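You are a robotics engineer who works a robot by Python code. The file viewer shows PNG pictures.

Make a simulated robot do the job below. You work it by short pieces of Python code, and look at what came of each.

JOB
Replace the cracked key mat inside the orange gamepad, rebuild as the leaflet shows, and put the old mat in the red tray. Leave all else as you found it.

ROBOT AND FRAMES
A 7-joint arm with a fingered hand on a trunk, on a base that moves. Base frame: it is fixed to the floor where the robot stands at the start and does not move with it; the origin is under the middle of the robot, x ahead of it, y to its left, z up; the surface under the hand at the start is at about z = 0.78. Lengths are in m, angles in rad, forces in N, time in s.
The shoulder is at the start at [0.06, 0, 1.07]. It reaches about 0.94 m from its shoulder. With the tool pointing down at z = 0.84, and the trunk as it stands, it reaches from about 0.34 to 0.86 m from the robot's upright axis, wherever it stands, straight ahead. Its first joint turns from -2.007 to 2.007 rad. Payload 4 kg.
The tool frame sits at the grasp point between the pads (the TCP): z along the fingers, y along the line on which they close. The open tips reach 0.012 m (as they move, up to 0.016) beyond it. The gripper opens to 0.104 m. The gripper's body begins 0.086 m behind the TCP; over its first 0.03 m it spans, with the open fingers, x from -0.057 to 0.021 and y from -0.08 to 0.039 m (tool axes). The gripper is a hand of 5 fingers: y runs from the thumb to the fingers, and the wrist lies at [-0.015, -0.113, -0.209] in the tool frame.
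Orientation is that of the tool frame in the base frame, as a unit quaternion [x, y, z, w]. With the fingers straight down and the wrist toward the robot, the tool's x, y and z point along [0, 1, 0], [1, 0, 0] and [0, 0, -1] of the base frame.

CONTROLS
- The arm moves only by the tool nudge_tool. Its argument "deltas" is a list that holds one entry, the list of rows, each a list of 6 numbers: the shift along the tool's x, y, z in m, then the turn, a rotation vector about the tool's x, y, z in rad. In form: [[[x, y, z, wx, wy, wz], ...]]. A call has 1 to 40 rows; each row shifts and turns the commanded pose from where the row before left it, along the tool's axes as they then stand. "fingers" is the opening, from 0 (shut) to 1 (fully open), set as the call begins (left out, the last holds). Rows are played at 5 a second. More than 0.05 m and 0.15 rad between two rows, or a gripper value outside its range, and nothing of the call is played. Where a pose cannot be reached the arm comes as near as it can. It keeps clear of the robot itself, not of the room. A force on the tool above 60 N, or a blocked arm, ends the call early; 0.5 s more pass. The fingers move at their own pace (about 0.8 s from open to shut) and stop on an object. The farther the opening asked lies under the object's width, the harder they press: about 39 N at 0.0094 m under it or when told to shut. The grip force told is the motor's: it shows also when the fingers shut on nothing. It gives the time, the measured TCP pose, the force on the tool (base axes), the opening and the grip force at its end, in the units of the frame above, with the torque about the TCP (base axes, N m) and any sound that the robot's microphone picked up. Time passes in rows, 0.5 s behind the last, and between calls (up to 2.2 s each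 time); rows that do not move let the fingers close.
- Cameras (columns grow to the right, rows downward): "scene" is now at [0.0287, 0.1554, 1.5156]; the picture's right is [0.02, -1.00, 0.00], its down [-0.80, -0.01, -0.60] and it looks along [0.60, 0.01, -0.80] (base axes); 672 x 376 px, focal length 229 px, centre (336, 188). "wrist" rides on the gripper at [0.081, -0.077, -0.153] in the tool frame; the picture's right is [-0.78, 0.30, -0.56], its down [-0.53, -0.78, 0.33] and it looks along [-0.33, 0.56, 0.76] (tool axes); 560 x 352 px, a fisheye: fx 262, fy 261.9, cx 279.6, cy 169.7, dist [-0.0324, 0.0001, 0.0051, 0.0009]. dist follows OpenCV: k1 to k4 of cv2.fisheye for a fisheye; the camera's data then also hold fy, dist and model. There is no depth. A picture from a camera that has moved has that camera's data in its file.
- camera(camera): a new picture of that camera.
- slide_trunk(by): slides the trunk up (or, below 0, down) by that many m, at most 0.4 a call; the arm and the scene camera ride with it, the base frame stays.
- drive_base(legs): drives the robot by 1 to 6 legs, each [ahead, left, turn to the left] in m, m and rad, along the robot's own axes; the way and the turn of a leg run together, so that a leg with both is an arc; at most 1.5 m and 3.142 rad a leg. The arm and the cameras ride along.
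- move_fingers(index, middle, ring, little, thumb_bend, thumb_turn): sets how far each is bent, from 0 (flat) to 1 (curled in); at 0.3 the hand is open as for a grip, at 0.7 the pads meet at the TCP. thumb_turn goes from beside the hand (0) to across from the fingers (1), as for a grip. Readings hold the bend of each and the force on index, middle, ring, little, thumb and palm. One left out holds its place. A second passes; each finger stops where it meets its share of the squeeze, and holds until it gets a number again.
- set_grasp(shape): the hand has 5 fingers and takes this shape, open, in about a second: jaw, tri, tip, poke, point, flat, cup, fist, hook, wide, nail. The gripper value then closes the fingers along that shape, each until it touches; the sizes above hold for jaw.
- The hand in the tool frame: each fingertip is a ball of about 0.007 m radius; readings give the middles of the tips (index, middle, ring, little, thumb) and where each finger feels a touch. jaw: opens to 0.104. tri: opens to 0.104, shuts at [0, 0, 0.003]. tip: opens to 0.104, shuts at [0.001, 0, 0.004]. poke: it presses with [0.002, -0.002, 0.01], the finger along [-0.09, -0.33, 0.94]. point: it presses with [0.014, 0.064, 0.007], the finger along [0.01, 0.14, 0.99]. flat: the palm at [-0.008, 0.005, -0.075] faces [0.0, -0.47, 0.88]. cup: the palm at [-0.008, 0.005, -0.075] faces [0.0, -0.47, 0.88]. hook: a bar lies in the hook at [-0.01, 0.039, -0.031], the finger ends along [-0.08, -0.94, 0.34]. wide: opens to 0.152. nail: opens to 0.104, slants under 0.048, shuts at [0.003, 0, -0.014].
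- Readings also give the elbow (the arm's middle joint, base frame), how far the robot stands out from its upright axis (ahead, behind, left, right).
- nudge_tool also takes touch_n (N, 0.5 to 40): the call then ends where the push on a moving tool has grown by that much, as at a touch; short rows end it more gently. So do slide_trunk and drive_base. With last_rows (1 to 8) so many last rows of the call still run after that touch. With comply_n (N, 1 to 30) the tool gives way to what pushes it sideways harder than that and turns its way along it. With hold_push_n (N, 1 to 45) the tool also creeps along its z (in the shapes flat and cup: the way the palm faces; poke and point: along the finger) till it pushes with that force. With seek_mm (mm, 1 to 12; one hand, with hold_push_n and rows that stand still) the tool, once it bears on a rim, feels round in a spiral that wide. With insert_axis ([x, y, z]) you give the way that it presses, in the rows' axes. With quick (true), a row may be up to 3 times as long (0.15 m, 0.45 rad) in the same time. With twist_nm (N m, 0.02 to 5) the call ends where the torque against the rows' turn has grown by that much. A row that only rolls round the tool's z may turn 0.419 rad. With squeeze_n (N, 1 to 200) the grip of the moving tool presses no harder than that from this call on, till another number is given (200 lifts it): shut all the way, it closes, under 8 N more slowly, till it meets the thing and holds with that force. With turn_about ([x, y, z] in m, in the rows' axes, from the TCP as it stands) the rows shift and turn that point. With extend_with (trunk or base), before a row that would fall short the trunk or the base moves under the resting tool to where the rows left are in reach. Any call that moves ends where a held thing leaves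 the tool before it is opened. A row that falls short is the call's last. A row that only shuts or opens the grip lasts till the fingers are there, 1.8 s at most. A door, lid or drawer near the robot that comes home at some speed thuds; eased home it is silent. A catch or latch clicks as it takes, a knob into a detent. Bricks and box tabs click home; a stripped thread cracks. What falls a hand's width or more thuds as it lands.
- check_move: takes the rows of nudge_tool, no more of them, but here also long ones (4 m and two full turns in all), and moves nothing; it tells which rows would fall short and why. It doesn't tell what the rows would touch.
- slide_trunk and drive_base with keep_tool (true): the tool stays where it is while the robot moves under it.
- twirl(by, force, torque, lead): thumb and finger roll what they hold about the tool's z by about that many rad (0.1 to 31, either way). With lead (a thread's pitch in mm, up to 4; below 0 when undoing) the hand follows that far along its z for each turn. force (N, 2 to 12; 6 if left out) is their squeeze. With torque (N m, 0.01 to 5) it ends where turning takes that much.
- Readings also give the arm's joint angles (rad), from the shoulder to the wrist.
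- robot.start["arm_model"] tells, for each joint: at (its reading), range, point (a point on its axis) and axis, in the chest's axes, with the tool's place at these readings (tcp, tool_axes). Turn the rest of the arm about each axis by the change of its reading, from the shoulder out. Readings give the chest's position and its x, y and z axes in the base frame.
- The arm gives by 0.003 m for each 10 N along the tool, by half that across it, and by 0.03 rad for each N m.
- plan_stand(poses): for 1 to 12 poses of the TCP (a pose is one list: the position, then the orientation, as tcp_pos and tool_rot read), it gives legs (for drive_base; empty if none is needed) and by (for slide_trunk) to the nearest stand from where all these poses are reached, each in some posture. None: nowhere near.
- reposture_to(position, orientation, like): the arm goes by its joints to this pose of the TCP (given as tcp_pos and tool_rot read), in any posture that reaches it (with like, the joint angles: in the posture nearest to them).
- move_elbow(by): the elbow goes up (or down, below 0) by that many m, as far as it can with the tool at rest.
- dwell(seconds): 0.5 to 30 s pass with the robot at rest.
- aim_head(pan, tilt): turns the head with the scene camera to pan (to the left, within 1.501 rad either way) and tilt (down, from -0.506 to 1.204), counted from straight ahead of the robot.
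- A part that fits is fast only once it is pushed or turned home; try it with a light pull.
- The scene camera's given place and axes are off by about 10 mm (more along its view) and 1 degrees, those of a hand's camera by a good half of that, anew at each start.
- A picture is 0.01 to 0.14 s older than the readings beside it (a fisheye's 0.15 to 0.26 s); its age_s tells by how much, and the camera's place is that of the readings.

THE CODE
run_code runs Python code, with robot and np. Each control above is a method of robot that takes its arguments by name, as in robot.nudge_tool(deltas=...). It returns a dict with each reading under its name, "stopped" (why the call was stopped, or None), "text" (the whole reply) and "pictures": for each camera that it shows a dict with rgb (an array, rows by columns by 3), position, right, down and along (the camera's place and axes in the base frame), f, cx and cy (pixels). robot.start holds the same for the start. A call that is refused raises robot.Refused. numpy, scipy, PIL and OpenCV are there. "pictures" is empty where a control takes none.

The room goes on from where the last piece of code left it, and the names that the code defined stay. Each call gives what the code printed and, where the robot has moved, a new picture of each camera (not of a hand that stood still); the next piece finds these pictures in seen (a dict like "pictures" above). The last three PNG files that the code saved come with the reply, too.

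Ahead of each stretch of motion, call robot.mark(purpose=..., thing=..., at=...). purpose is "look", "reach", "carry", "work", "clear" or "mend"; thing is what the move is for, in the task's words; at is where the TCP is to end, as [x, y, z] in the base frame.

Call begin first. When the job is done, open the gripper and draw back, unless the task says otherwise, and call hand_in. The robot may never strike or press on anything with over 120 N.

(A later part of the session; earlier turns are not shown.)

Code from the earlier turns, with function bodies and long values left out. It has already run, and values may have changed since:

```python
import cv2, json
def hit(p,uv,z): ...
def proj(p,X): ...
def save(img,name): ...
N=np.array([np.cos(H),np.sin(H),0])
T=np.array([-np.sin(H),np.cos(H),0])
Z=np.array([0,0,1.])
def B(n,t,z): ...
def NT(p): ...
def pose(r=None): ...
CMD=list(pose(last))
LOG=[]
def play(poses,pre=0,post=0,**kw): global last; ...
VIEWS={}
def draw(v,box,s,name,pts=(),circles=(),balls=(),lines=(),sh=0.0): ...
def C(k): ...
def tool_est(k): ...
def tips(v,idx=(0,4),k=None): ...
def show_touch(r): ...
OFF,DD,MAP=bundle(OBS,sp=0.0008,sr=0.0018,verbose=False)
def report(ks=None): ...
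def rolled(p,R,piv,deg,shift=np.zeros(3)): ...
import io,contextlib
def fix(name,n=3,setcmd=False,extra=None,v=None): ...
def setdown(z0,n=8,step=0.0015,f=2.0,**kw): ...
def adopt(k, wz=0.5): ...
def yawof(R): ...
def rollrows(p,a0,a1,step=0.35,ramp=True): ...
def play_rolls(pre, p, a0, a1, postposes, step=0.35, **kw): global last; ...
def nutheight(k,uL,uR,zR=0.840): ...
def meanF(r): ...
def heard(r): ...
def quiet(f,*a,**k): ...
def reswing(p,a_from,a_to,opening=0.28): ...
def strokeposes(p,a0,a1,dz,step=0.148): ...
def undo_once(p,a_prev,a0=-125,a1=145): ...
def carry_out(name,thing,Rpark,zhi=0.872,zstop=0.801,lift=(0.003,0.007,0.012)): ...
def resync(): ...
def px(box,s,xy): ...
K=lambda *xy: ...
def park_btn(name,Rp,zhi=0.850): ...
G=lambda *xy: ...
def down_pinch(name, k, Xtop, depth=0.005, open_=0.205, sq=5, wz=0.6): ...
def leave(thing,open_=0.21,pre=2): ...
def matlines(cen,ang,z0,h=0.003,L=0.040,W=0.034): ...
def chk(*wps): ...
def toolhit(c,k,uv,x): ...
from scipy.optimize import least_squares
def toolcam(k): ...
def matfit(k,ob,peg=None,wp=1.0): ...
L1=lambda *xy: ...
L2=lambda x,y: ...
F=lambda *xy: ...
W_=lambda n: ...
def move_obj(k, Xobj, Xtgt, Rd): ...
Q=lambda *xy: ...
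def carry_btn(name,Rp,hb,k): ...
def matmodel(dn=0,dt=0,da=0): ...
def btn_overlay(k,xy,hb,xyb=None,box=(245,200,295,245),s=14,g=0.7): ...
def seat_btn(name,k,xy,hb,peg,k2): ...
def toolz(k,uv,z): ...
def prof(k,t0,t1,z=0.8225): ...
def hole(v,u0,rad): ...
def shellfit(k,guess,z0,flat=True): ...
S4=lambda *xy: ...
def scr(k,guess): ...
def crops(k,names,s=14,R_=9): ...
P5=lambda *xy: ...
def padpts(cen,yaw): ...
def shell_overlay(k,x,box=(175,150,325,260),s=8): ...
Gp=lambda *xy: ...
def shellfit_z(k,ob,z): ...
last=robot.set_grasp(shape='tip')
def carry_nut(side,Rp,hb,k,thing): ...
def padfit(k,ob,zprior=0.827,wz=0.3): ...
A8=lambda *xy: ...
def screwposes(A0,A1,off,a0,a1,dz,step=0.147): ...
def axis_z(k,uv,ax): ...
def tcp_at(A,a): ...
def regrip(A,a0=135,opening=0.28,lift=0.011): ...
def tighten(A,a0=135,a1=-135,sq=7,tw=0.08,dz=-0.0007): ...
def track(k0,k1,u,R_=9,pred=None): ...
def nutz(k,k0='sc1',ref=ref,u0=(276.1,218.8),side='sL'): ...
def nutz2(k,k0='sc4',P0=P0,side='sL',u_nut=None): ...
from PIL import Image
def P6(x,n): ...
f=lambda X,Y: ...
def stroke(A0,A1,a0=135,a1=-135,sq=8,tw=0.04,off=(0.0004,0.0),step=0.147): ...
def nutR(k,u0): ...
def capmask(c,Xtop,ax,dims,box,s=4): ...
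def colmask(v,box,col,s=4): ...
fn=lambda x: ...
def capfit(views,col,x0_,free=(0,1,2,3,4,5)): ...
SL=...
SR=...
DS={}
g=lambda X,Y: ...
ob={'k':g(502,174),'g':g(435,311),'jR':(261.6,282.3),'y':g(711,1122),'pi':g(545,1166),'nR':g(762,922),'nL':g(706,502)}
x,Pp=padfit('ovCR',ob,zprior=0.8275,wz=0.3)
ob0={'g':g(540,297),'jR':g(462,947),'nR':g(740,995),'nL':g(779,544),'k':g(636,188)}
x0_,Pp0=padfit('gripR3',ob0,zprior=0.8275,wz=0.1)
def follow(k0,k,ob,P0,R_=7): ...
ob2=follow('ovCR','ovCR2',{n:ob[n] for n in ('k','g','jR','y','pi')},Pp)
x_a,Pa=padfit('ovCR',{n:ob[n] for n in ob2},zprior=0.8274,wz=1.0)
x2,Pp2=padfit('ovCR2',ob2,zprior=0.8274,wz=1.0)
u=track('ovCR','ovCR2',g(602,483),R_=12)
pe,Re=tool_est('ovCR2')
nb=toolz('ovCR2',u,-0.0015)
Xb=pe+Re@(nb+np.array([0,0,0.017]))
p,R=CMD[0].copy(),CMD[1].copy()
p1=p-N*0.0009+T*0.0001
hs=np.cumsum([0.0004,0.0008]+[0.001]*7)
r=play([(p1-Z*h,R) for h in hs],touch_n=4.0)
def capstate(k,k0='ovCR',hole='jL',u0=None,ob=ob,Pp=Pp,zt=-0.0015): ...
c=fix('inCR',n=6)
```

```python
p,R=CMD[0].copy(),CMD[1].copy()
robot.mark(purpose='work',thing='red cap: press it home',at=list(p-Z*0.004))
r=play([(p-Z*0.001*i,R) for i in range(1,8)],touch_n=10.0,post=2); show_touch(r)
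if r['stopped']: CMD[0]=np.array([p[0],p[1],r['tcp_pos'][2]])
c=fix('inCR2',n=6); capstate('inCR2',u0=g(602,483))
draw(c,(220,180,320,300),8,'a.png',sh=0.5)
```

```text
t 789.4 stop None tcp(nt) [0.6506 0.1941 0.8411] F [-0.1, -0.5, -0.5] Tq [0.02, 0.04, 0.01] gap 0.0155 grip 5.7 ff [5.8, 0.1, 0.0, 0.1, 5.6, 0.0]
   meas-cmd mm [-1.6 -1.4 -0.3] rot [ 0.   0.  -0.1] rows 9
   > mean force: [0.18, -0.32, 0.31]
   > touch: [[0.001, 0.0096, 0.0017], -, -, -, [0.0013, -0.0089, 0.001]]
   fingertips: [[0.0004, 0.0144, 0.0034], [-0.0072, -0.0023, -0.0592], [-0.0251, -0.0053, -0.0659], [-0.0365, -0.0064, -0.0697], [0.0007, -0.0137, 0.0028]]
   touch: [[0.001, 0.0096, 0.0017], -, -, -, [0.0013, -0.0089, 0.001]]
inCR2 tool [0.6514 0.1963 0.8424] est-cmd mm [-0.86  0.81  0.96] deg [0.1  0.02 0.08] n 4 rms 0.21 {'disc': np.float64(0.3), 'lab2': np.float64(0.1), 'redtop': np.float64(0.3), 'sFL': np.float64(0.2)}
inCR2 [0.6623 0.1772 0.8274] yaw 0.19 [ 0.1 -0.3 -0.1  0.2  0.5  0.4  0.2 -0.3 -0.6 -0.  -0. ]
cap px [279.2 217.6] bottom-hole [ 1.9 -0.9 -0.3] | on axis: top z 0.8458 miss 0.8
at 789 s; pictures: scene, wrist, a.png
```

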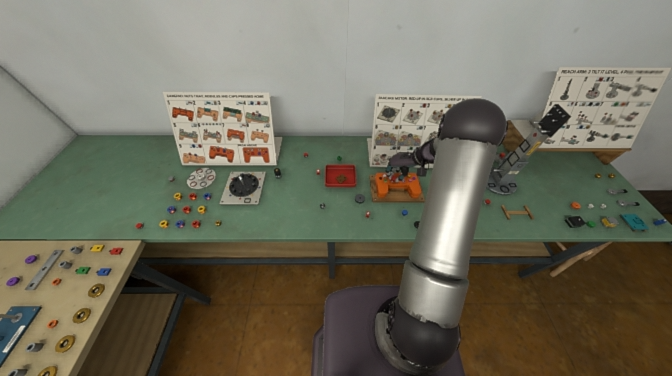

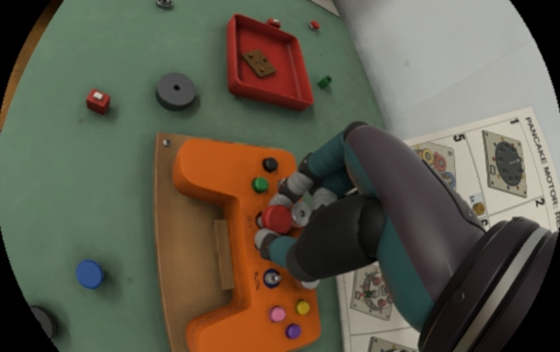

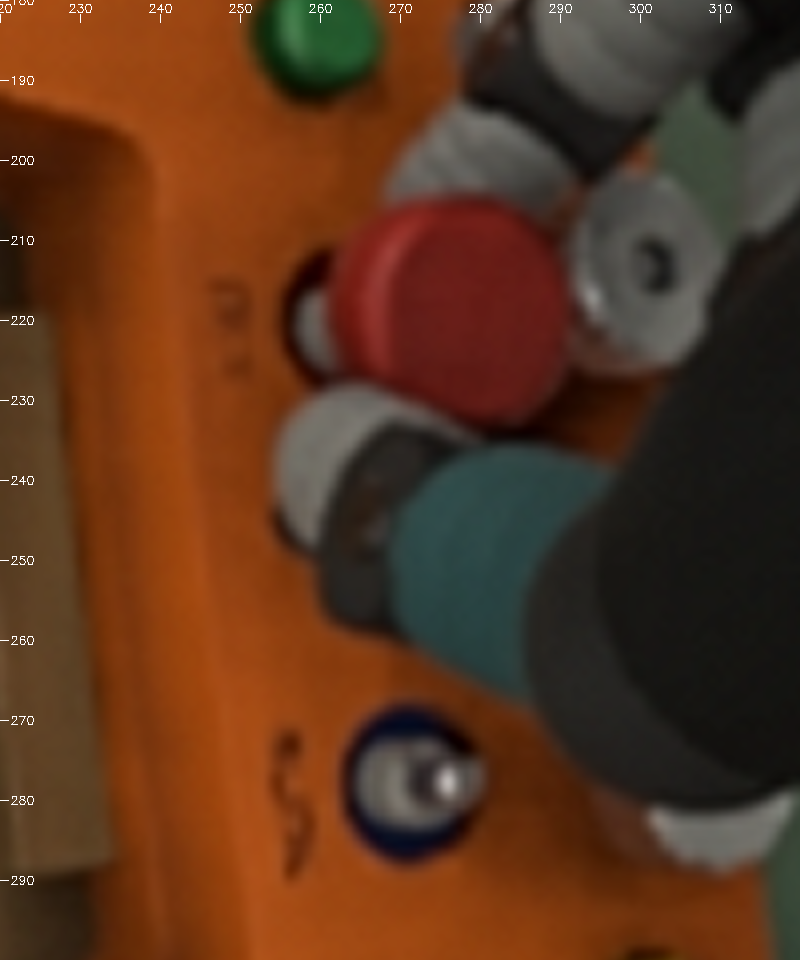

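```python
ims=[]
for k in ('inCR','inCR2','gripR3'):
    a=draw(C(k),(245,195,300,245),11,None,sh=0.8); ims.append((255*(a/255.)**0.7).astype(np.uint8))
save(np.hstack(ims),'a.png')
sc=np.mean([robot.camera(camera='scene')['pictures']['scene']['rgb'].astype(float) for _ in range(6)],0).astype(np.uint8)
Image.fromarray(sc[155:205,370:430]).resize((1080,900),Image.BICUBIC).save('s.png')
```

```text
at 789 s; pictures: a.png, s.png
```

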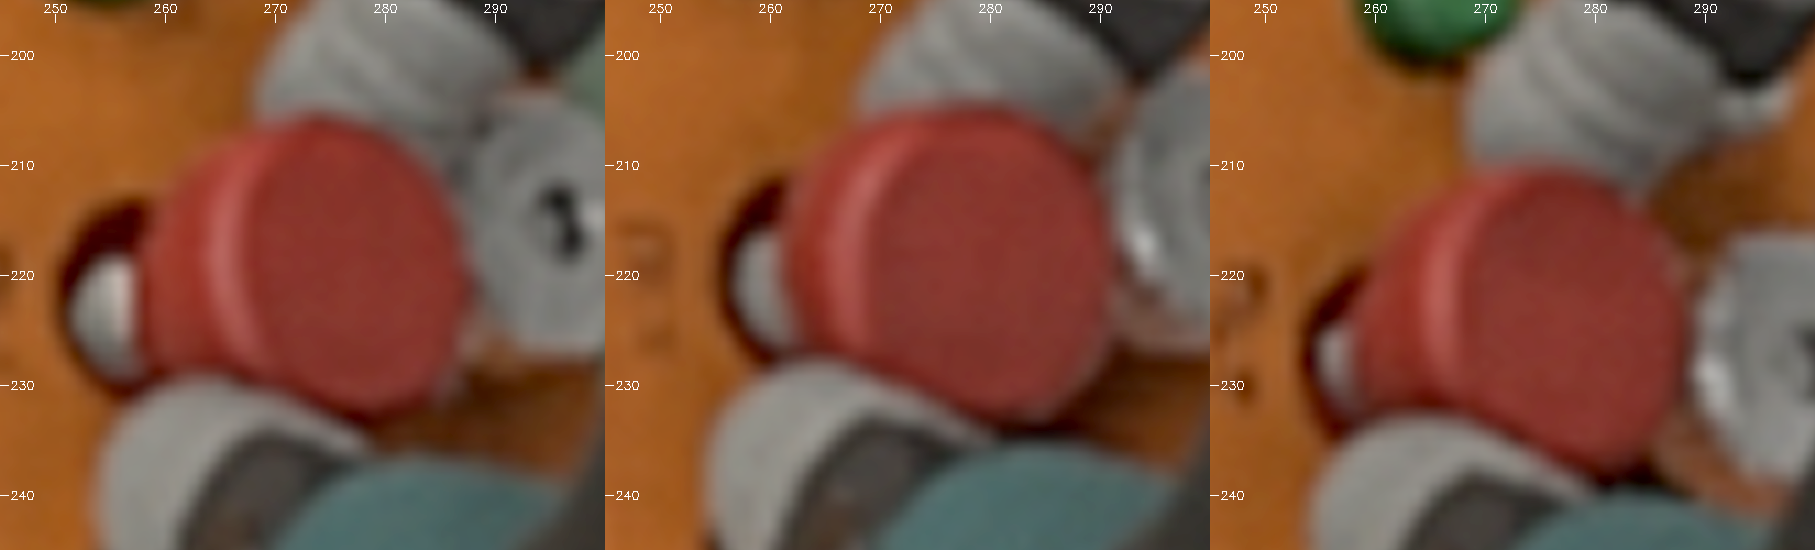

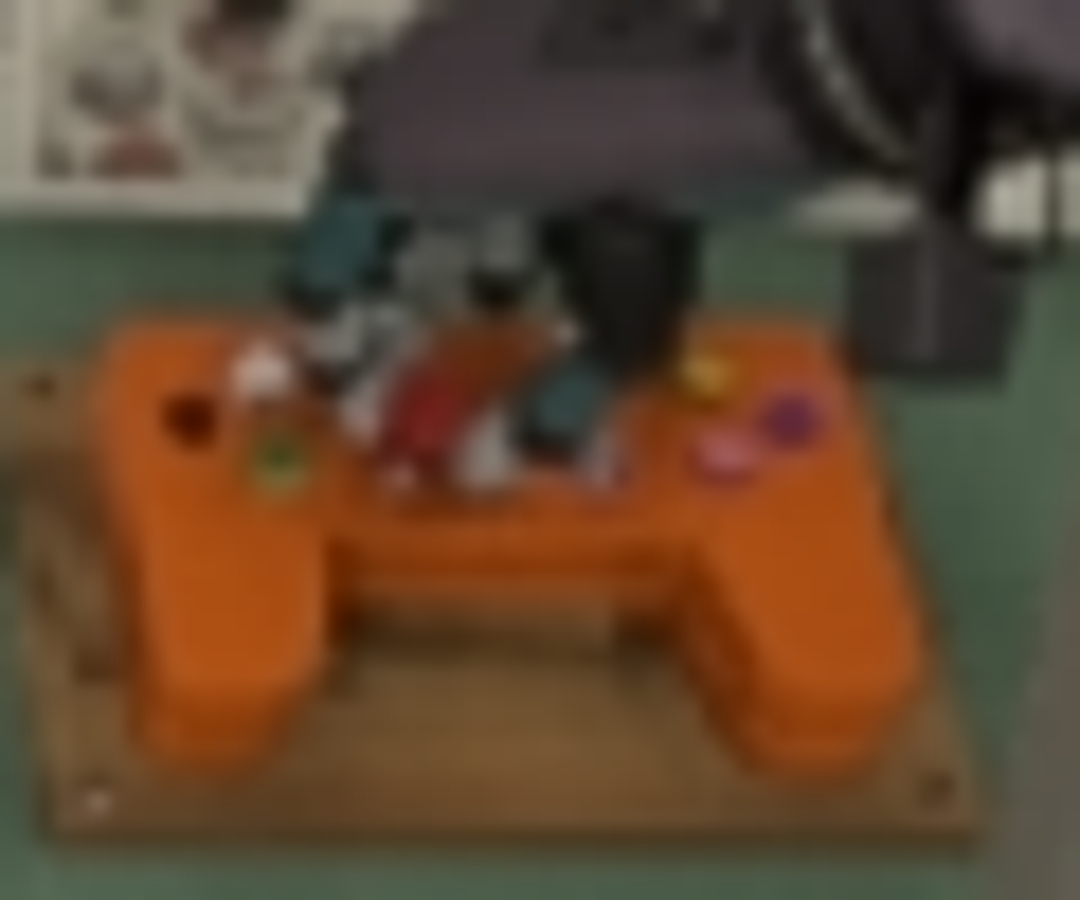

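```python
def polyd(P,q):
    H=cv2.convexHull(P.astype(np.float32)); return np.array([-cv2.pointPolygonTest(H,(float(a),float(b)),True) for a,b in q])
def capres(c,Xtop,ax,dims,sil,face,shank=()):
    rh,hh,rs,H,rf=dims; u=np.cross(ax,T); u/=np.linalg.norm(u); w=np.cross(ax,u); th=np.linspace(0,2*np.pi,90,endpoint=False)
    ring=lambda r,h: Xtop-ax*h+r*(np.outer(np.cos(th),u)+np.outer(np.sin(th),w))
    hd=proj(c,np.vstack([ring(rf,0),ring(rh-0.0005,0.0005),ring(rh,0.0015),ring(rh,hh-0.001),ring(rh-0.001,hh)])); sh=proj(c,np.vstack([ring(rs,hh),ring(rs,H)]))
    pts=np.array(list(sil)+list(shank)); d=np.minimum(polyd(hd,pts),polyd(sh,pts))
    return np.r_[d,polyd(proj(c,ring(rf,0)),face)]
G=lambda L,o:[(245+(x-o)/11,195+y/11) for x,y in L]
s1=G([(150,205),(175,160),(215,130),(265,120),(320,116),(380,130),(430,175),(460,230),(470,290),(458,350),(425,400),(380,418),(137,280),(140,330)],0); f1=G([(243,240),(248,310),(258,180),(285,140)],0)
s2=G([(783,215),(783,260),(795,320),(800,178),(830,138),(870,115),(930,103),(985,103),(1040,120),(1085,165),(1108,215),(1115,270),(1108,330),(1080,380),(1040,410),(990,418)],605); f2=G([(868,230),(870,300),(883,180),(915,135)],605)
s3=G([(1356,350),(1360,310),(1385,260),(1420,210),(1470,178),(1530,165),(1590,175),(1650,220),(1682,280),(1690,340),(1675,400),(1640,450),(1600,465),(1360,395)],1210); f3=G([(1458,300),(1463,370),(1470,240),(1500,195)],1210)
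def axof(a,b): v=Z+N*a+T*b; return v/np.linalg.norm(v)
pe1=tool_est('inCR')[0]
def f_(x):
    dims=(x[3],x[4],x[5],0.017,x[6])
    return np.r_[capres(C('inCR'),B(x[0],x[1],NT(pe1)[2]+0.0015),Z,dims,s1,f1),capres(C('gripR3'),B(x[7],x[8],0.8465),Z,dims,s3,f3)]
s=least_squares(f_,[0.651,0.197,0,0.010,0.007,0.006,0.0085,0.653,0.197],x_scale=1e-3,diff_step=None,jac=lambda x: np.array([(f_(x+1e-4*e)-f_(x-1e-4*e))/2e-4 for e in np.eye(9)]).T)
print((s.x*1000).round(2),s.fun.round(1)); dims=(s.x[3],s.x[4],s.x[5],0.017,s.x[6])
for k,S_,F_ in (('inCR',s1,f1),('inCR2',s2,f2),('gripR3',s3,f3)):
    f2_=lambda x: capres(C(k),B(*(x[:3]*1e-3)),axof(x[3]*0.02,x[4]*0.02),dims,S_,F_)
    q=least_squares(f2_,[651,197,850,0,0],jac=lambda x: np.array([(f2_(x+0.1*e)-f2_(x-0.1*e))/0.2 for e in np.eye(5)]).T)
    ax=axof(q.x[3]*0.02,q.x[4]*0.02); print(k,q.x[:3].round(1),'tilt n,t deg',np.degrees(np.arctan(q.x[3:]*0.02)).round(1),'bottom',(NT(B(*(q.x[:3]*1e-3))-ax*0.017)*1000).round(1),'rms',q.fun.std().round(2))
```

```text
[  651.8    197.65 14450.57    10.33     9.27     6.11     8.54   653.07   197.32] [ 0.5  0.8  1.   0.1 -0.6 -0.2 -0.3 -0.1  0.1  0.4  0.6  0.  -0.2 -0.  -0.7  0.1 -0.5  0.3 -0.3  0.1 -0.8 -0.5  0.2 -0.2 -0.   0.   0.  -0.  -0.1 -0.1 -0.7
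  0.4 -0.3  0.6 -0.1  0.5]
inCR [651.  197.3 852. ] tilt n,t deg [ 0.9 -2. ] bottom [650.8 197.9 835. ] rms 0.42
inCR2 [650.1 196.7 849.4] tilt n,t deg [-5.5 -5.1] bottom [651.7 198.2 832.5] rms 0.29
gripR3 [653.7 197.8 845.4] tilt n,t deg [-0.4  0.9] bottom [653.9 197.5 828.4] rms 0.36
at 789 s; pictures: none, as the robot has not moved
```

```python
p,R=CMD[0].copy(),CMD[1].copy()
q=p+T*0.0015
robot.mark(purpose='work',thing='red cap: press it home',at=list(B(0.6518,0.1984,0.858)))
r=play([(p,R),(q,R),(q+Z*0.002,R),(q+Z*0.009,R),(q+Z*0.019,R),(q+Z*0.024,R)],post=1,fingers=0.3); show_touch(r)
c=fix('relCR',n=8)
a=draw(c,(220,180,320,300),8,None,sh=0.6); save((255*(a/255.)**0.8).astype(np.uint8),'a.png')
```

```text
t 791.9 stop None tcp(nt) [0.6506 0.1951 0.865 ] F [0.2, 0.4, 0.7] Tq [0.02, 0.03, 0.02] gap 0.0311 grip 0.1 ff [0.1, 0.0, 0.0, 0.0, 0.0, 0.1]
   meas-cmd mm [-1.6 -1.9 -0.4] rot [ 0.   0.  -0.1] rows 7
   fingertips: [[0.0001, 0.0225, 0.0036], [-0.0079, -0.004, -0.0475], [-0.025, -0.0075, -0.0547], [-0.0376, -0.0075, -0.0606], [-0.0007, -0.024, 0.0027]]
relCR tool [0.6519 0.1984 0.8668] est-cmd mm [-0.32  1.39  1.39] deg [0.08 0.   0.09] n 4 rms 0.16 {'disc': np.float64(0.2), 'lab2': np.float64(0.0), 'redtop': np.float64(0.3), 'sFL': np.float64(0.1)}
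at 792 s; pictures: scene, wrist, a.png
```

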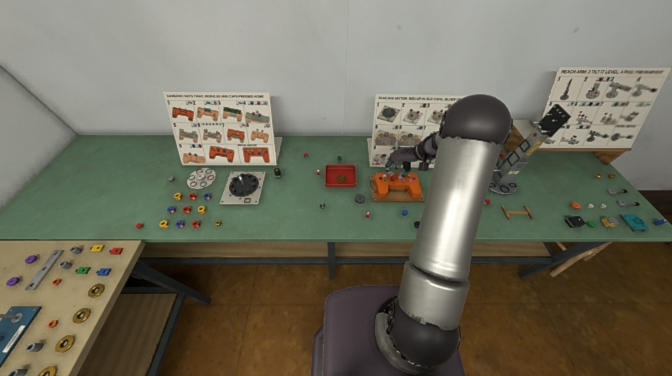

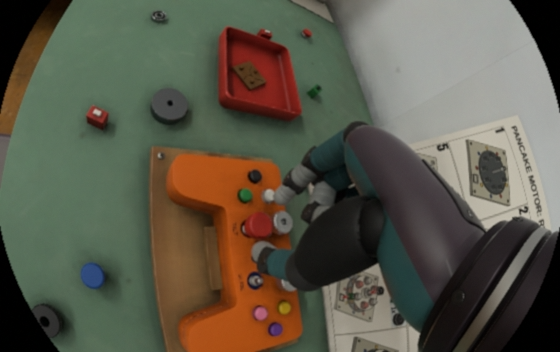

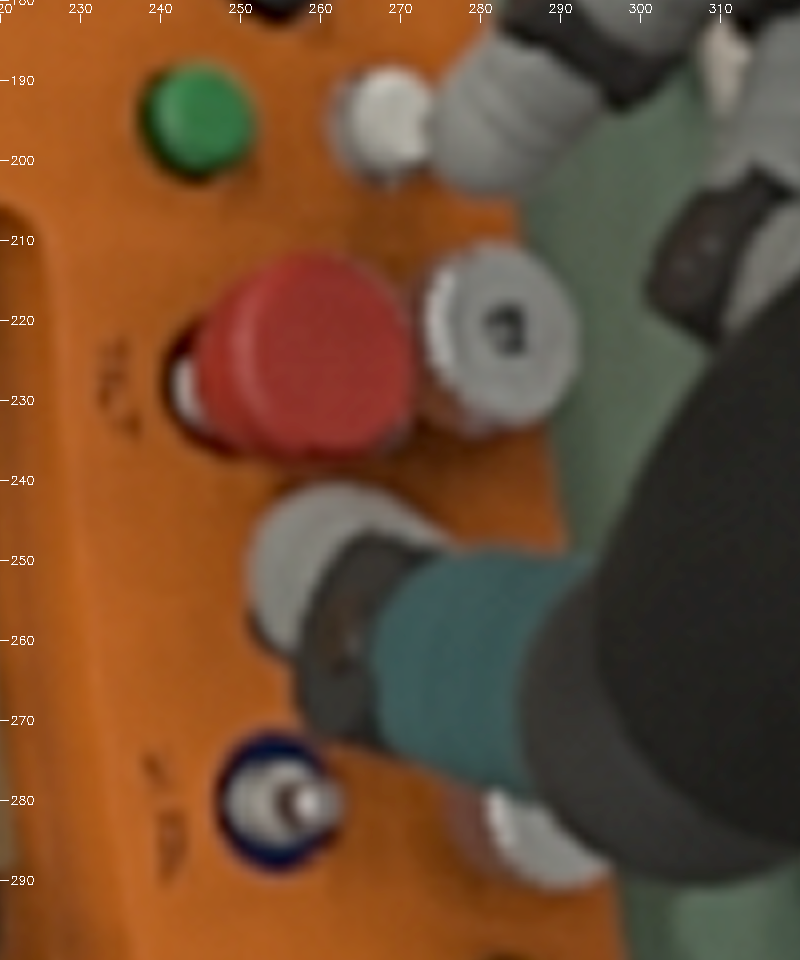

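```python
r=play([],post=3,fingers=0.0,squeeze_n=4); show_touch(r)
c=fix('prCR',n=6)
g8=lambda X,Y:(220+X/8,180+Y/8)
obR={'g':g8(204,119),'w':g8(393,118),'nL':g8(509,331),'jR':g8(277,802)}
x,PpR=padfit('relCR',obR,zprior=0.8274,wz=1.0)
u=g8(326,352); z_,e=axis_z('relCR',u,PpR['jL']+N*0.0003-T*0.0005); print('cap top z',z_,'miss',e, 'axis',NT(PpR['jL']))
draw(c,(220,180,320,300),8,'a.png',balls=tips(c,k='prCR'))
```

```text
t 794.1 stop None tcp(nt) [0.6505 0.195  0.8649] F [-0.2, 0.2, 0.0] Tq [-0.01, 0.0, 0.0] gap 0.0 grip 3.8 ff [0.1, 0.0, 0.0, 0.0, 0.1, 0.0]
   meas-cmd mm [-1.7 -2.  -0.5] rot [ 0.   0.  -0.1] rows 3
   > mean force: [0.18, -0.02, -0.04]
   fingertips: [[0.0016, 0.003, 0.0035], [-0.0083, -0.0038, -0.0528], [-0.0251, -0.0068, -0.0597], [-0.0361, -0.0076, -0.0656], [0.0, -0.008, 0.0028]]
prCR tool [0.6515 0.1977 0.8669] est-cmd mm [-0.7   0.77  1.51] deg [ 0.1  -0.    0.09] n 4 rms 0.25 {'disc': np.float64(0.2), 'lab2': np.float64(0.1), 'redtop': np.float64(0.4), 'sFL': np.float64(0.2)}
relCR [0.6619 0.177  0.8276] yaw 0.03 [ 0.1 -0.3  0.4  0.8 -1.  -0.3  0.4 -0.1  0.2]
cap top z 0.8468736489505784 miss 0.0008039136205781859 axis [0.6514 0.199  0.8273]
at 795 s; pictures: scene, wrist, a.png
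```

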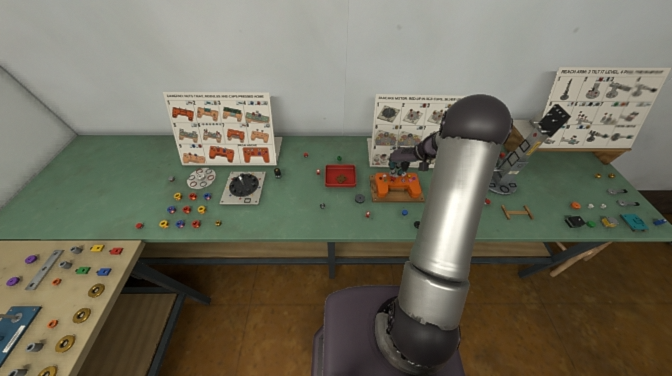

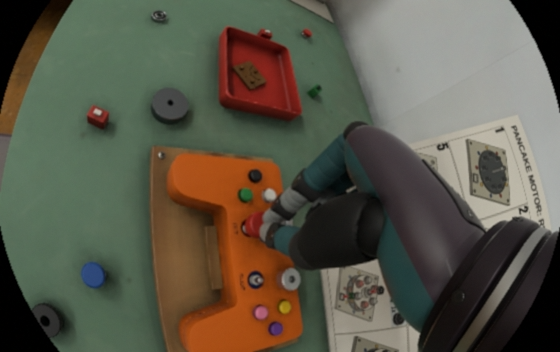

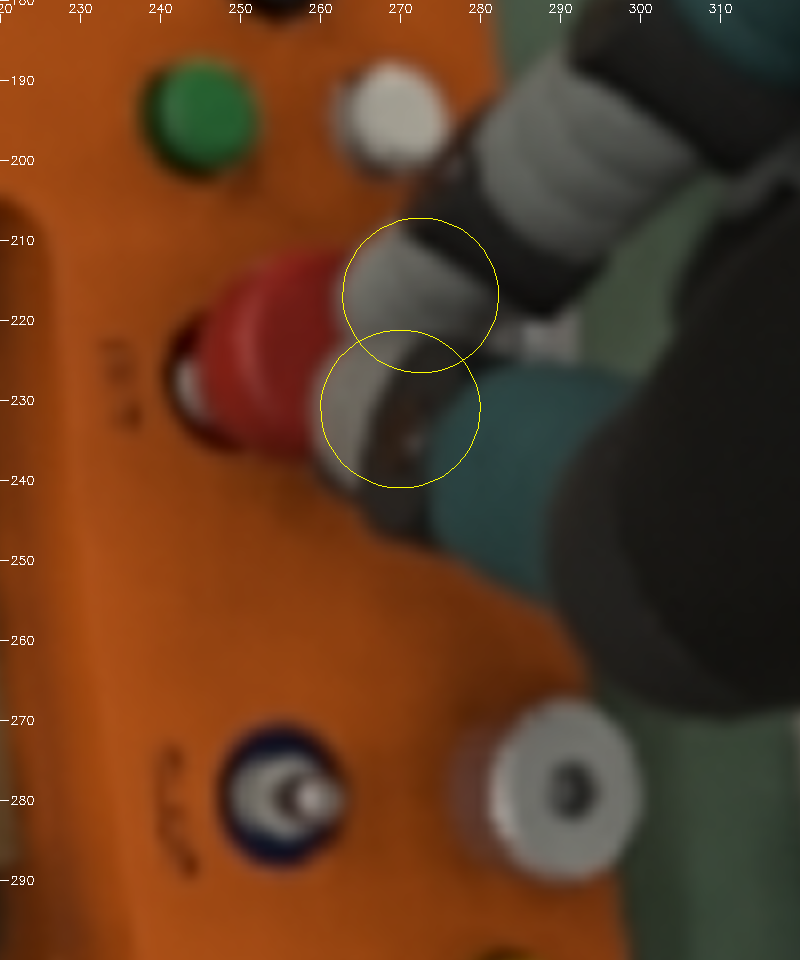

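```python
p,R=CMD[0].copy(),CMD[1].copy()
p1=p+N*0.0024+T*0.0022
r=play([(p1-Z*0.003,R),(p1-Z*0.006,R)]+[(p1-Z*(0.006+0.0018*i),R) for i in range(1,11)],touch_n=22); show_touch(r)
if r['stopped']: CMD[0]=np.array([p1[0],p1[1],r['tcp_pos'][2]])
print(heard(r))
c=fix('prCR2',n=6)
draw(c,(220,170,320,300),8,'a.png',balls=tips(c,k='prCR2'))
```

```text
t 799.4 stop stopped in row 11: the force on the tool changed by as much as was asked; the commanded pose now lies on the row's line, as far along as the tool got tcp(nt) [0.6549 0.1987 0.8569] F [-0.8, -1.0, 2.9] Tq [-0.01, 0.04, -0.01] gap 0.0 grip 3.9 ff [0.0, 0.0, 0.1, 0.0, 0.0, 0.0]
   meas-cmd mm [0. 0. 0.] rot [-0.13 -0.1   0.01] rows 12
   > heard: snap, pop
   > stopped in row 11: the force on the tool changed by as much as was asked; the commanded pose now lies on the row's line, as far along as the tool got
   fingertips: [[0.0015, 0.0025, 0.0039], [-0.0078, -0.0033, -0.0545], [-0.0249, -0.0063, -0.0626], [-0.0362, -0.0071, -0.0681], [0.0012, -0.0092, 0.0022]]
['heard: snap, pop']
prCR2 tool [0.6558 0.2006 0.8578] est-cmd mm [1.17 1.41 0.9 ] deg [ 0.23 -0.12 -0.  ] n 6 rms 0.30 {'disc': np.float64(0.2), 'lab2': np.float64(0.1), 'redtop': np.float64(0.6), 'sFL': np.float64(0.1)}
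at 799 s; pictures: scene, wrist, a.png
```

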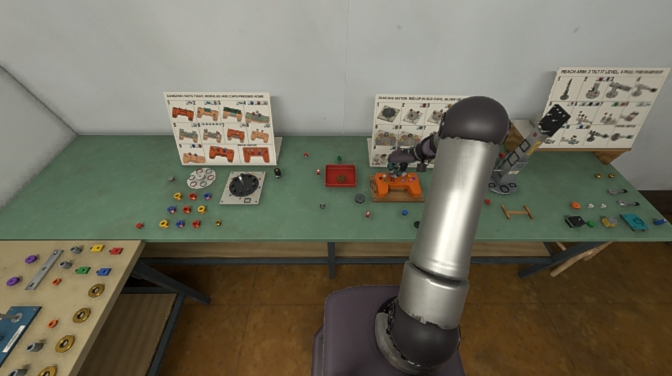

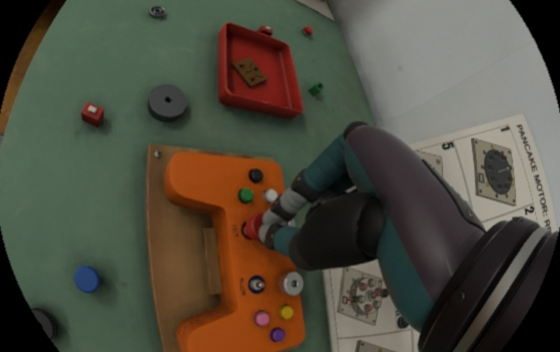

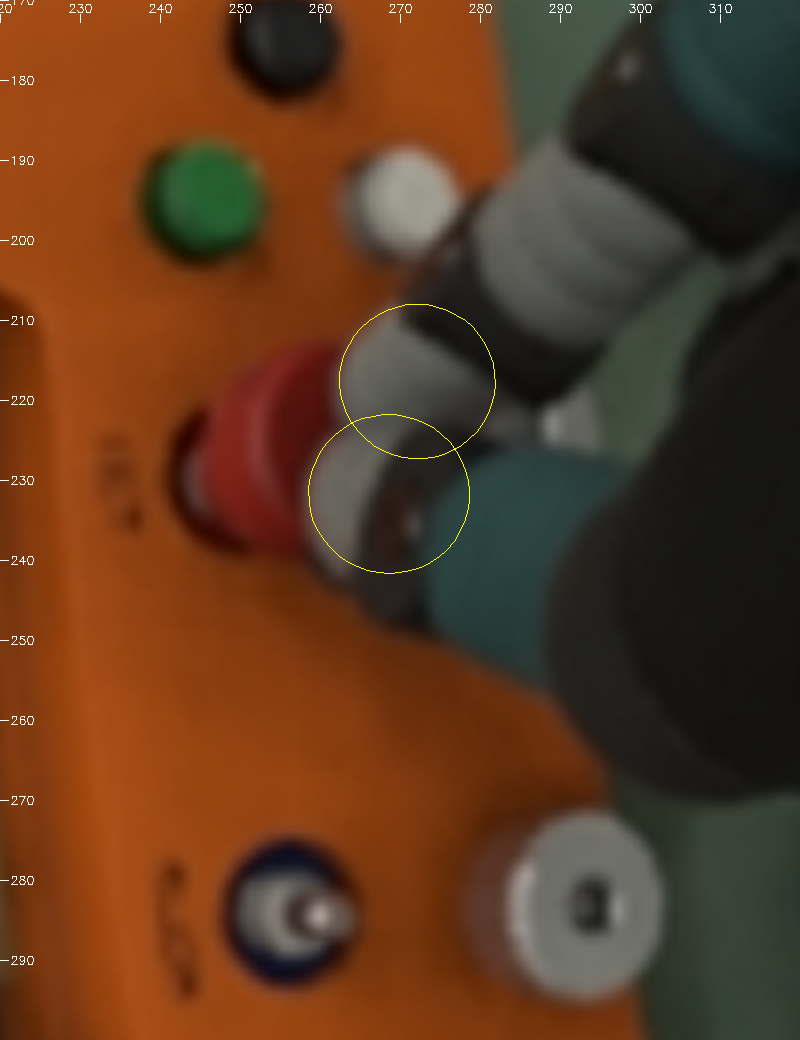

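```python
for i,(p_,R_,r) in enumerate(LOG):
    if heard(r): print(i,r['time'],NT(p_),'meas',NT(pose(r)[0]),'yaw %.0f'%yawof(R_),'grip',r['grip_force'],'F',r['wrist_force'],(r['stopped'] or '')[:30],heard(r))
print(last['text'])
for g_,val in list(globals().items()):
    if isinstance(val,dict) and isinstance(val.get('text'),str) and 'heard' in val['text']: print(g_,val['time'],heard(val))
for k,v in VIEWS.items():
    if isinstance(v,dict) and 'read' in v and heard(v['read']): print(k,v['read']['time'],heard(v['read']),v['read']['wrist_force'])
```

```text
5 18.2 [0.6516 0.154  0.8453] meas [0.6465 0.1485 0.846 ] yaw -58 grip 18.5 F [-4.6, -9.5, 0.2]  ['heard: pop']
20 46.2 [0.652  0.1971 0.8518] meas [0.6524 0.1962 0.8477] yaw -58 grip 7.0 F [0.4, -0.8, -3.9]  ['heard: snap']
26 77.1 [0.6532 0.1555 0.847 ] meas [0.6544 0.1551 0.8499] yaw 63 grip 7.1 F [-0.7, -2.3, 3.6]  ['heard: pop']
213 799.4 [0.6549 0.1987 0.8569] meas [0.6549 0.1987 0.8569] yaw 60 grip 3.9 F [-0.8, -1.0, 2.9] stopped in row 11: the force o ['heard: snap, pop']
time: 799.4
tcp_pos: [0.5836, 0.3575, 0.8569]
tool_rot: [0.134, 0.991, 0.001, 0.001]
wrist_force: [-0.8, -1.0, 2.9]
wrist_torque: [-0.01, 0.04, -0.01]
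finger_gap: 0.0
grip_force: 3.9
shape: tip
bend: [0.7, 0.98, 1.0, 1.0, 0.7, 1.0]
finger forces: [0.0, 0.0, 0.1, 0.0, 0.0, 0.0]
fingertips: [[0.0015, 0.0025, 0.0039], [-0.0078, -0.0033, -0.0545], [-0.0249, -0.0063, -0.0626], [-0.0362, -0.0071, -0.0681], [0.0012, -0.0092, 0.0022]]
joint angles: [0.257, 0.862, -0.133, 1.457, 0.963, 0.958, -2.032]
elbow: [0.3097, 0.2926, 1.3028]
joints allow a turn about the tool's z of: [6.283, -1.92]
trunk travel left (down, up): [-0.656, 0.334]
robot x, y, heading: [-0.0103, 0.2806, 0.245]
stands out: [0.662, 0.276, 0.276, 0.276]
chest position: [-0.0093, 0.2802, 1.0765]
chest axes: [[0.9697, 0.2441, -0.0015], [-0.2441, 0.9698, -0.0001], [0.0015, 0.0005, 1.0]]
head pan, tilt: [0.017, 0.92]
heard: snap, pop
stopped in row 11: the force on the tool changed by as much as was asked; the commanded pose now lies on the row's line, as far along as the tool got
last 799.4 ['heard: snap, pop']
r 799.4 ['heard: snap, pop']
gripB 18.2 ['heard: pop'] [-4.6, -9.5, 0.2]
pullR 46.2 ['heard: snap'] [0.4, -0.8, -3.9]
lev1 77.1 ['heard: pop'] [-0.7, -2.3, 3.6]
gripR2 93.0 ['heard: pop'] [-0.3, -2.9, 3.2]
tw2 226.9 ['heard: snap'] [0.3, -0.3, 0.8]
prCR2 799.4 ['heard: snap, pop'] [-0.8, -1.0, 2.9]
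at 799 s; pictures: none, as the robot has not moved
```

```python
g9=lambda X,Y:(220+X/8,170+Y/8)
obP={'g':g9(208,198),'w':g9(407,198),'k':g9(291,42),'nR':g9(594,907),'jR':g9(288,913)}
x,PpP=padfit('prCR2',obP,zprior=0.8274,wz=1.0)
pe,Re=tool_est('prCR2'); axL=PpP['jL']+N*0.0002-T*0.0006
print('axis',NT(axL),'in tool',(Re.T@(axL-pe)).round(4))
a=draw(C('prCR2'),(235,205,295,250),18,None,sh=0.6,balls=tips(C('prCR2'),k='prCR2')); save((255*(a/255.)**0.7).astype(np.uint8),'a.png')
```

```text
prCR2 [0.6616 0.1768 0.8276] yaw 0.33 [-0.1 -0.   0.   0.7  0.1 -0.4 -0.6 -0.4  0.5  0.2  0.2]
axis [0.6511 0.1981 0.8273] in tool [ 0.0028 -0.0046  0.0305]
at 799 s; pictures: a.png
```

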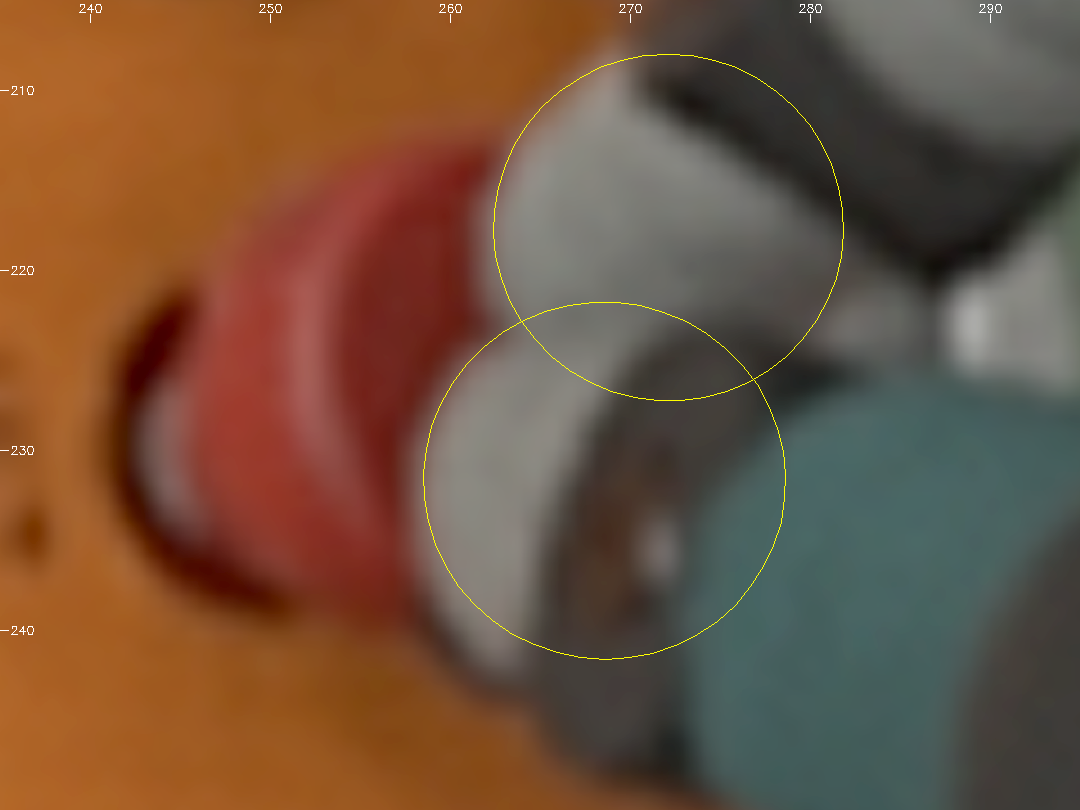

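```python
p,R=CMD[0].copy(),CMD[1].copy()
robot.mark(purpose='work',thing='red cap: press it home',at=list(p))
p1=p+R@np.array([0.0028-0.0025,-0.0046+0.0017,0])
r=play([(p+Z*0.003,R),(p1+Z*0.008,R)])
r=robot.set_grasp(shape='poke'); last=r; print(r['text'])
c=fix('pkR',n=6)
draw(c,(220,170,320,300),8,'a.png',balls=tips(c,idx=(0,),k='pkR'))
```

```text
t 800.3 stop None tcp(nt) [0.6519 0.1958 0.8638] F [-0.1, 0.0, -0.4] Tq [-0.02, 0.0, 0.0] gap 0.0 grip 3.8 ff [0.0, 0.1, 0.0, 0.0, 0.0, 0.0]
   meas-cmd mm [-1.1 -1.  -1.1] rot [-0.26 -0.2   0.01] rows 2
time: 802.0
tcp_pos: [0.5814, 0.3538, 0.8639]
tool_rot: [0.134, 0.991, 0.002, 0.002]
wrist_force: [0.2, -0.8, 1.2]
wrist_torque: [-0.03, 0.0, -0.02]
finger_gap: 0.0
grip_force: 0.0
shape: poke
bend: [0.7, 0.92, 0.92, 0.93, 1.0, 0.95]
finger forces: [0.0, 0.0, 0.0, 0.0, 0.0, 0.0]
fingertips: [[0.0027, 0.004, 0.004], [-0.0085, -0.0029, -0.0446], [-0.025, -0.0072, -0.0503], [-0.0388, -0.0087, -0.0564], [0.0098, 0.0025, -0.0389]]
joint angles: [0.262, 0.845, -0.134, 1.47, 0.958, 0.967, -2.032]
elbow: [0.3091, 0.2915, 1.3063]
trunk travel left (down, up): [-0.656, 0.334]
robot x, y, heading: [-0.0104, 0.2806, 0.245]
stands out: [0.658, 0.276, 0.276, 0.276]
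chest position: [-0.009, 0.2802, 1.0768]
chest axes: [[0.9698, 0.2441, -0.0018], [-0.2441, 0.9698, -0.0001], [0.0017, 0.0005, 1.0]]
head pan, tilt: [0.017, 0.92]
pkR tool [0.6521 0.198  0.8647] est-cmd mm [-0.87  1.19 -0.16] deg [ 0.12 -0.12  0.03] n 4 rms 0.25 {'disc': np.float64(0.3), 'lab2': np.float64(0.1), 'redtop': np.float64(0.2), 'sFL': np.float64(0.4)}
at 802 s; pictures: scene, wrist, a.png
```

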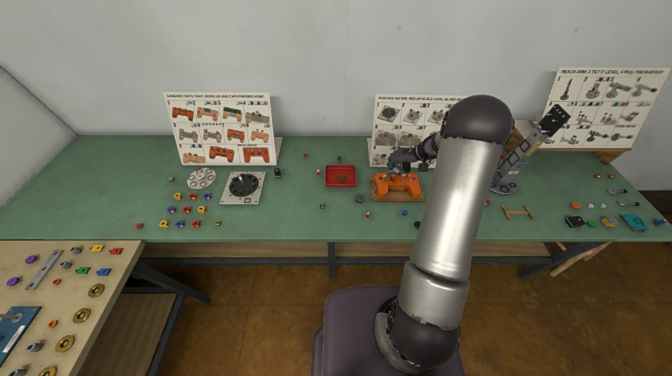

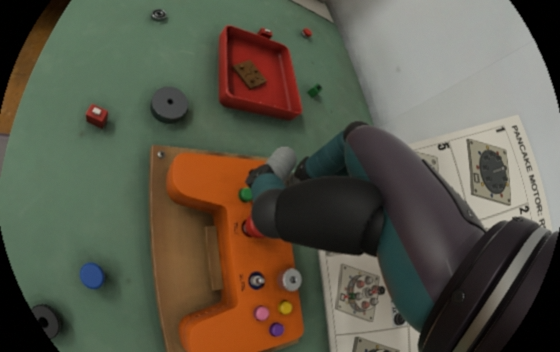

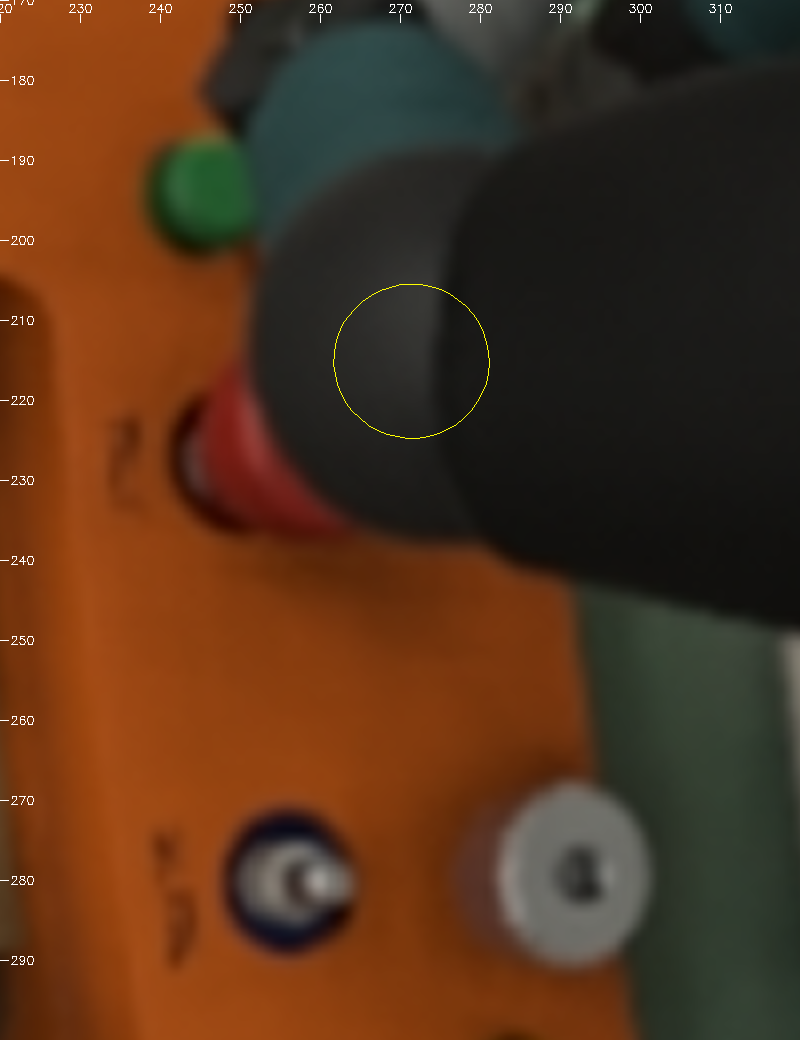

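```python
p,R=CMD[0].copy(),CMD[1].copy()
p1=p+R@np.array([-0.0016,-0.0031,0])
r=play([(p1-Z*0.002,R),(p1-Z*0.0045,R)]+[(p1-Z*(0.0045+0.0013*i),R) for i in range(1,11)],touch_n=13); show_touch(r)
if r['stopped']: CMD[0]=np.array([p1[0],p1[1],r['tcp_pos'][2]])
c=fix('pkR2',n=6)
draw(c,(220,170,320,300),8,'a.png',balls=tips(c,idx=(0,),k='pkR2'))
```

```text
t 804.7 stop stopped in row 11: the force on the tool changed by as much as was asked; the commanded pose now lies on the row's line, as far along as the tool got tcp(nt) [0.6516 0.1917 0.8571] F [-1.4, -1.1, 4.5] Tq [0.02, 0.06, 0.04] gap 0.0 grip 0.0 ff [4.5, 0.0, 0.0, 0.1, 0.0, 0.0]
   meas-cmd mm [0. 0. 0.] rot [-0.24 -0.08  0.01] rows 12
   > touch: [[0.0047, 0.0044, 0.0113], -, -, -, -]
   > stopped in row 11: the force on the tool changed by as much as was asked; the commanded pose now lies on the row's line, as far along as the tool got
   fingertips: [[0.0018, -0.0002, 0.0031], [-0.0089, -0.0044, -0.0471], [-0.0251, -0.0067, -0.0552], [-0.0373, -0.0098, -0.0619], [0.0054, -0.0032, -0.0412]]
   touch: [[0.0047, 0.0044, 0.0113], -, -, -, -]
pkR2 tool [0.6531 0.1946 0.858 ] est-cmd mm [0.33 1.23 0.93] deg [ 0.14 -0.12 -0.  ] n 4 rms 0.22 {'disc': np.float64(0.3), 'lab2': np.float64(0.1), 'redtop': np.float64(0.2), 'sFL': np.float64(0.3)}
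at 805 s; pictures: scene, wrist, a.png
```

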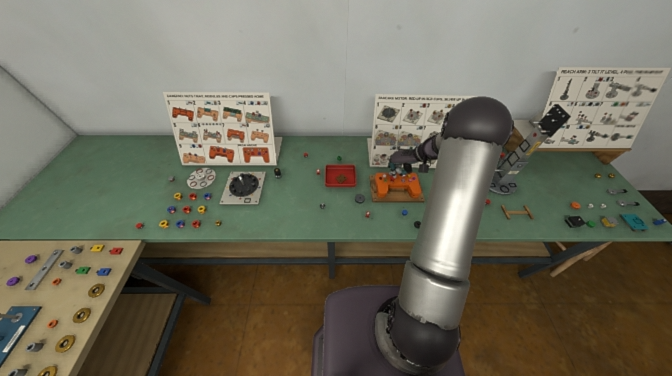

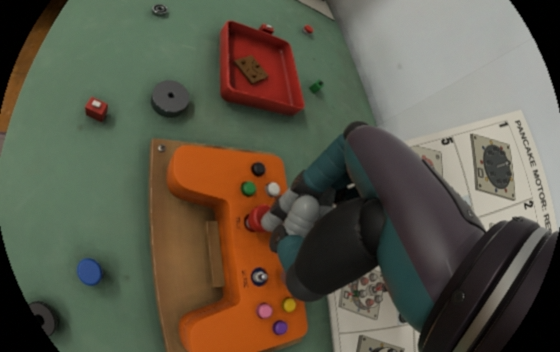

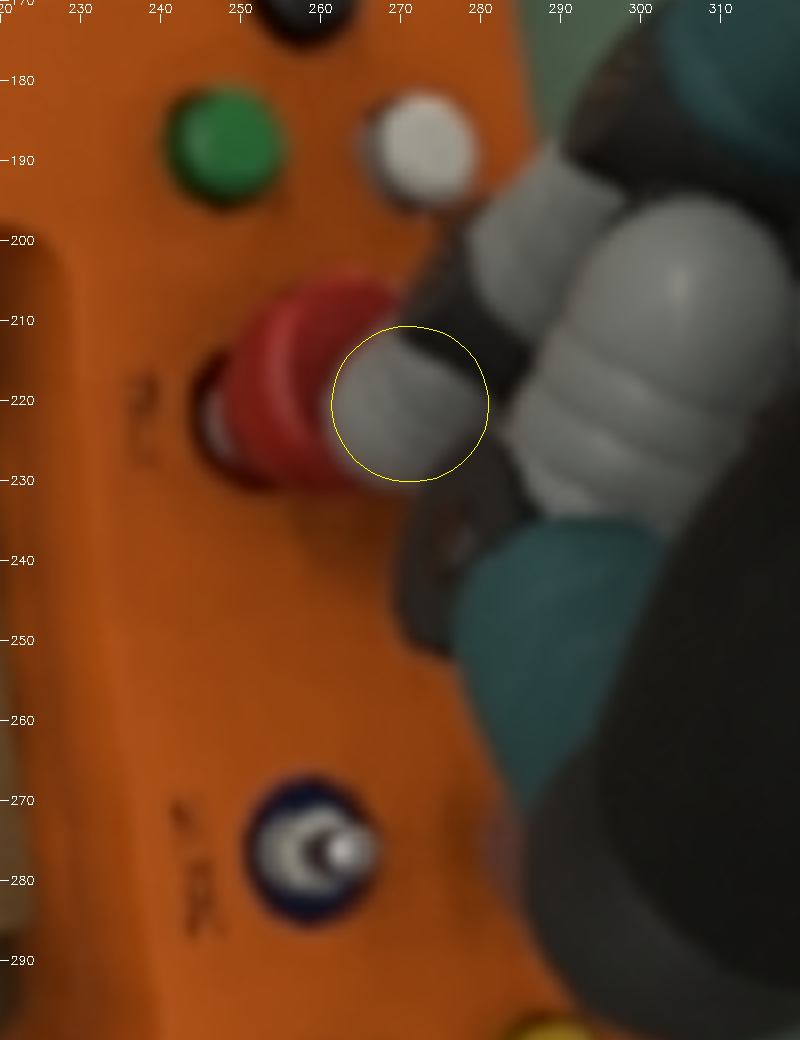

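```python
p,R=CMD[0].copy(),CMD[1].copy()
g9=lambda X,Y:(220+X/8,170+Y/8)
obP={'g':g9(233,146),'w':g9(428,146),'jR':g9(309,851)}
x,PpP=padfit('pkR2',obP,zprior=0.8274,wz=2.0)
pe,Re=tool_est('pkR2'); axL=PpP['jL']+N*0.0002-T*0.0006; d=Re.T@(axL-pe); print(NT(axL),d)
p1=p+R@np.array([d[0]-0.0008,d[1]+0.0002,0])
robot.mark(purpose='work',thing='red cap: light pull to check it',at=list(p1-Z*0.013))
r=play([(p+Z*0.004,R),(p1+Z*0.009,R)])
r=robot.set_grasp(shape='tip'); last=r
r=play([(p1+Z*0.009,R)]*2+[(p1+Z*0.007,R),(p1+Z*0.003,R)],fingers=0.3,post=1); show_touch(r)
c=fix('plR',n=6)
a=draw(c,(220,170,320,300),8,None,balls=tips(c,k='plR'),sh=0.6); save((255*(a/255.)**0.8).astype(np.uint8),'a.png')
```

```text
pkR2 [0.6623 0.1768 0.8274] yaw 0.04 [-0.1 -0.6 -0.1  0.7  0.2 -0.1  0. ]
[0.6519 0.1982 0.8271] [0.0028 0.0025 0.0309]
t 805.8 stop None tcp(nt) [0.651  0.1963 0.8634] F [1.9, -0.3, -0.3] Tq [0.03, -0.02, 0.02] gap 0.0 grip 0.1 ff [0.1, 0.1, 0.0, 0.0, 0.0, 0.0]
   meas-cmd mm [-1.4 -0.3 -2.7] rot [-0.13 -0.1   0.01] rows 2
t 809.5 stop None tcp(nt) [0.65   0.1955 0.8601] F [-0.1, -0.8, -0.6] Tq [-0.01, 0.01, 0.0] gap 0.032 grip 0.1 ff [0.0, 0.0, 0.0, 0.0, 0.0, 0.1]
   meas-cmd mm [-2.3 -1.2  0. ] rot [-0.26 -0.2   0.01] rows 5
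   fingertips: [[-0.0001, 0.0223, 0.0037], [-0.0089, -0.0044, -0.0471], [-0.0251, -0.0067, -0.0552], [-0.0371, -0.008, -0.0615], [0.0001, -0.0247, 0.0027]]
plR tool [0.6513 0.1983 0.861 ] est-cmd mm [-1.08  1.63  0.94] deg [ 0.2  -0.13 -0.01] n 5 rms 0.25 {'disc': np.float64(0.3), 'lab2': np.float64(0.0), 'redtop': np.float64(0.3), 'sFL': np.float64(0.1)}
at 809 s; pictures: scene, wrist, a.png
```

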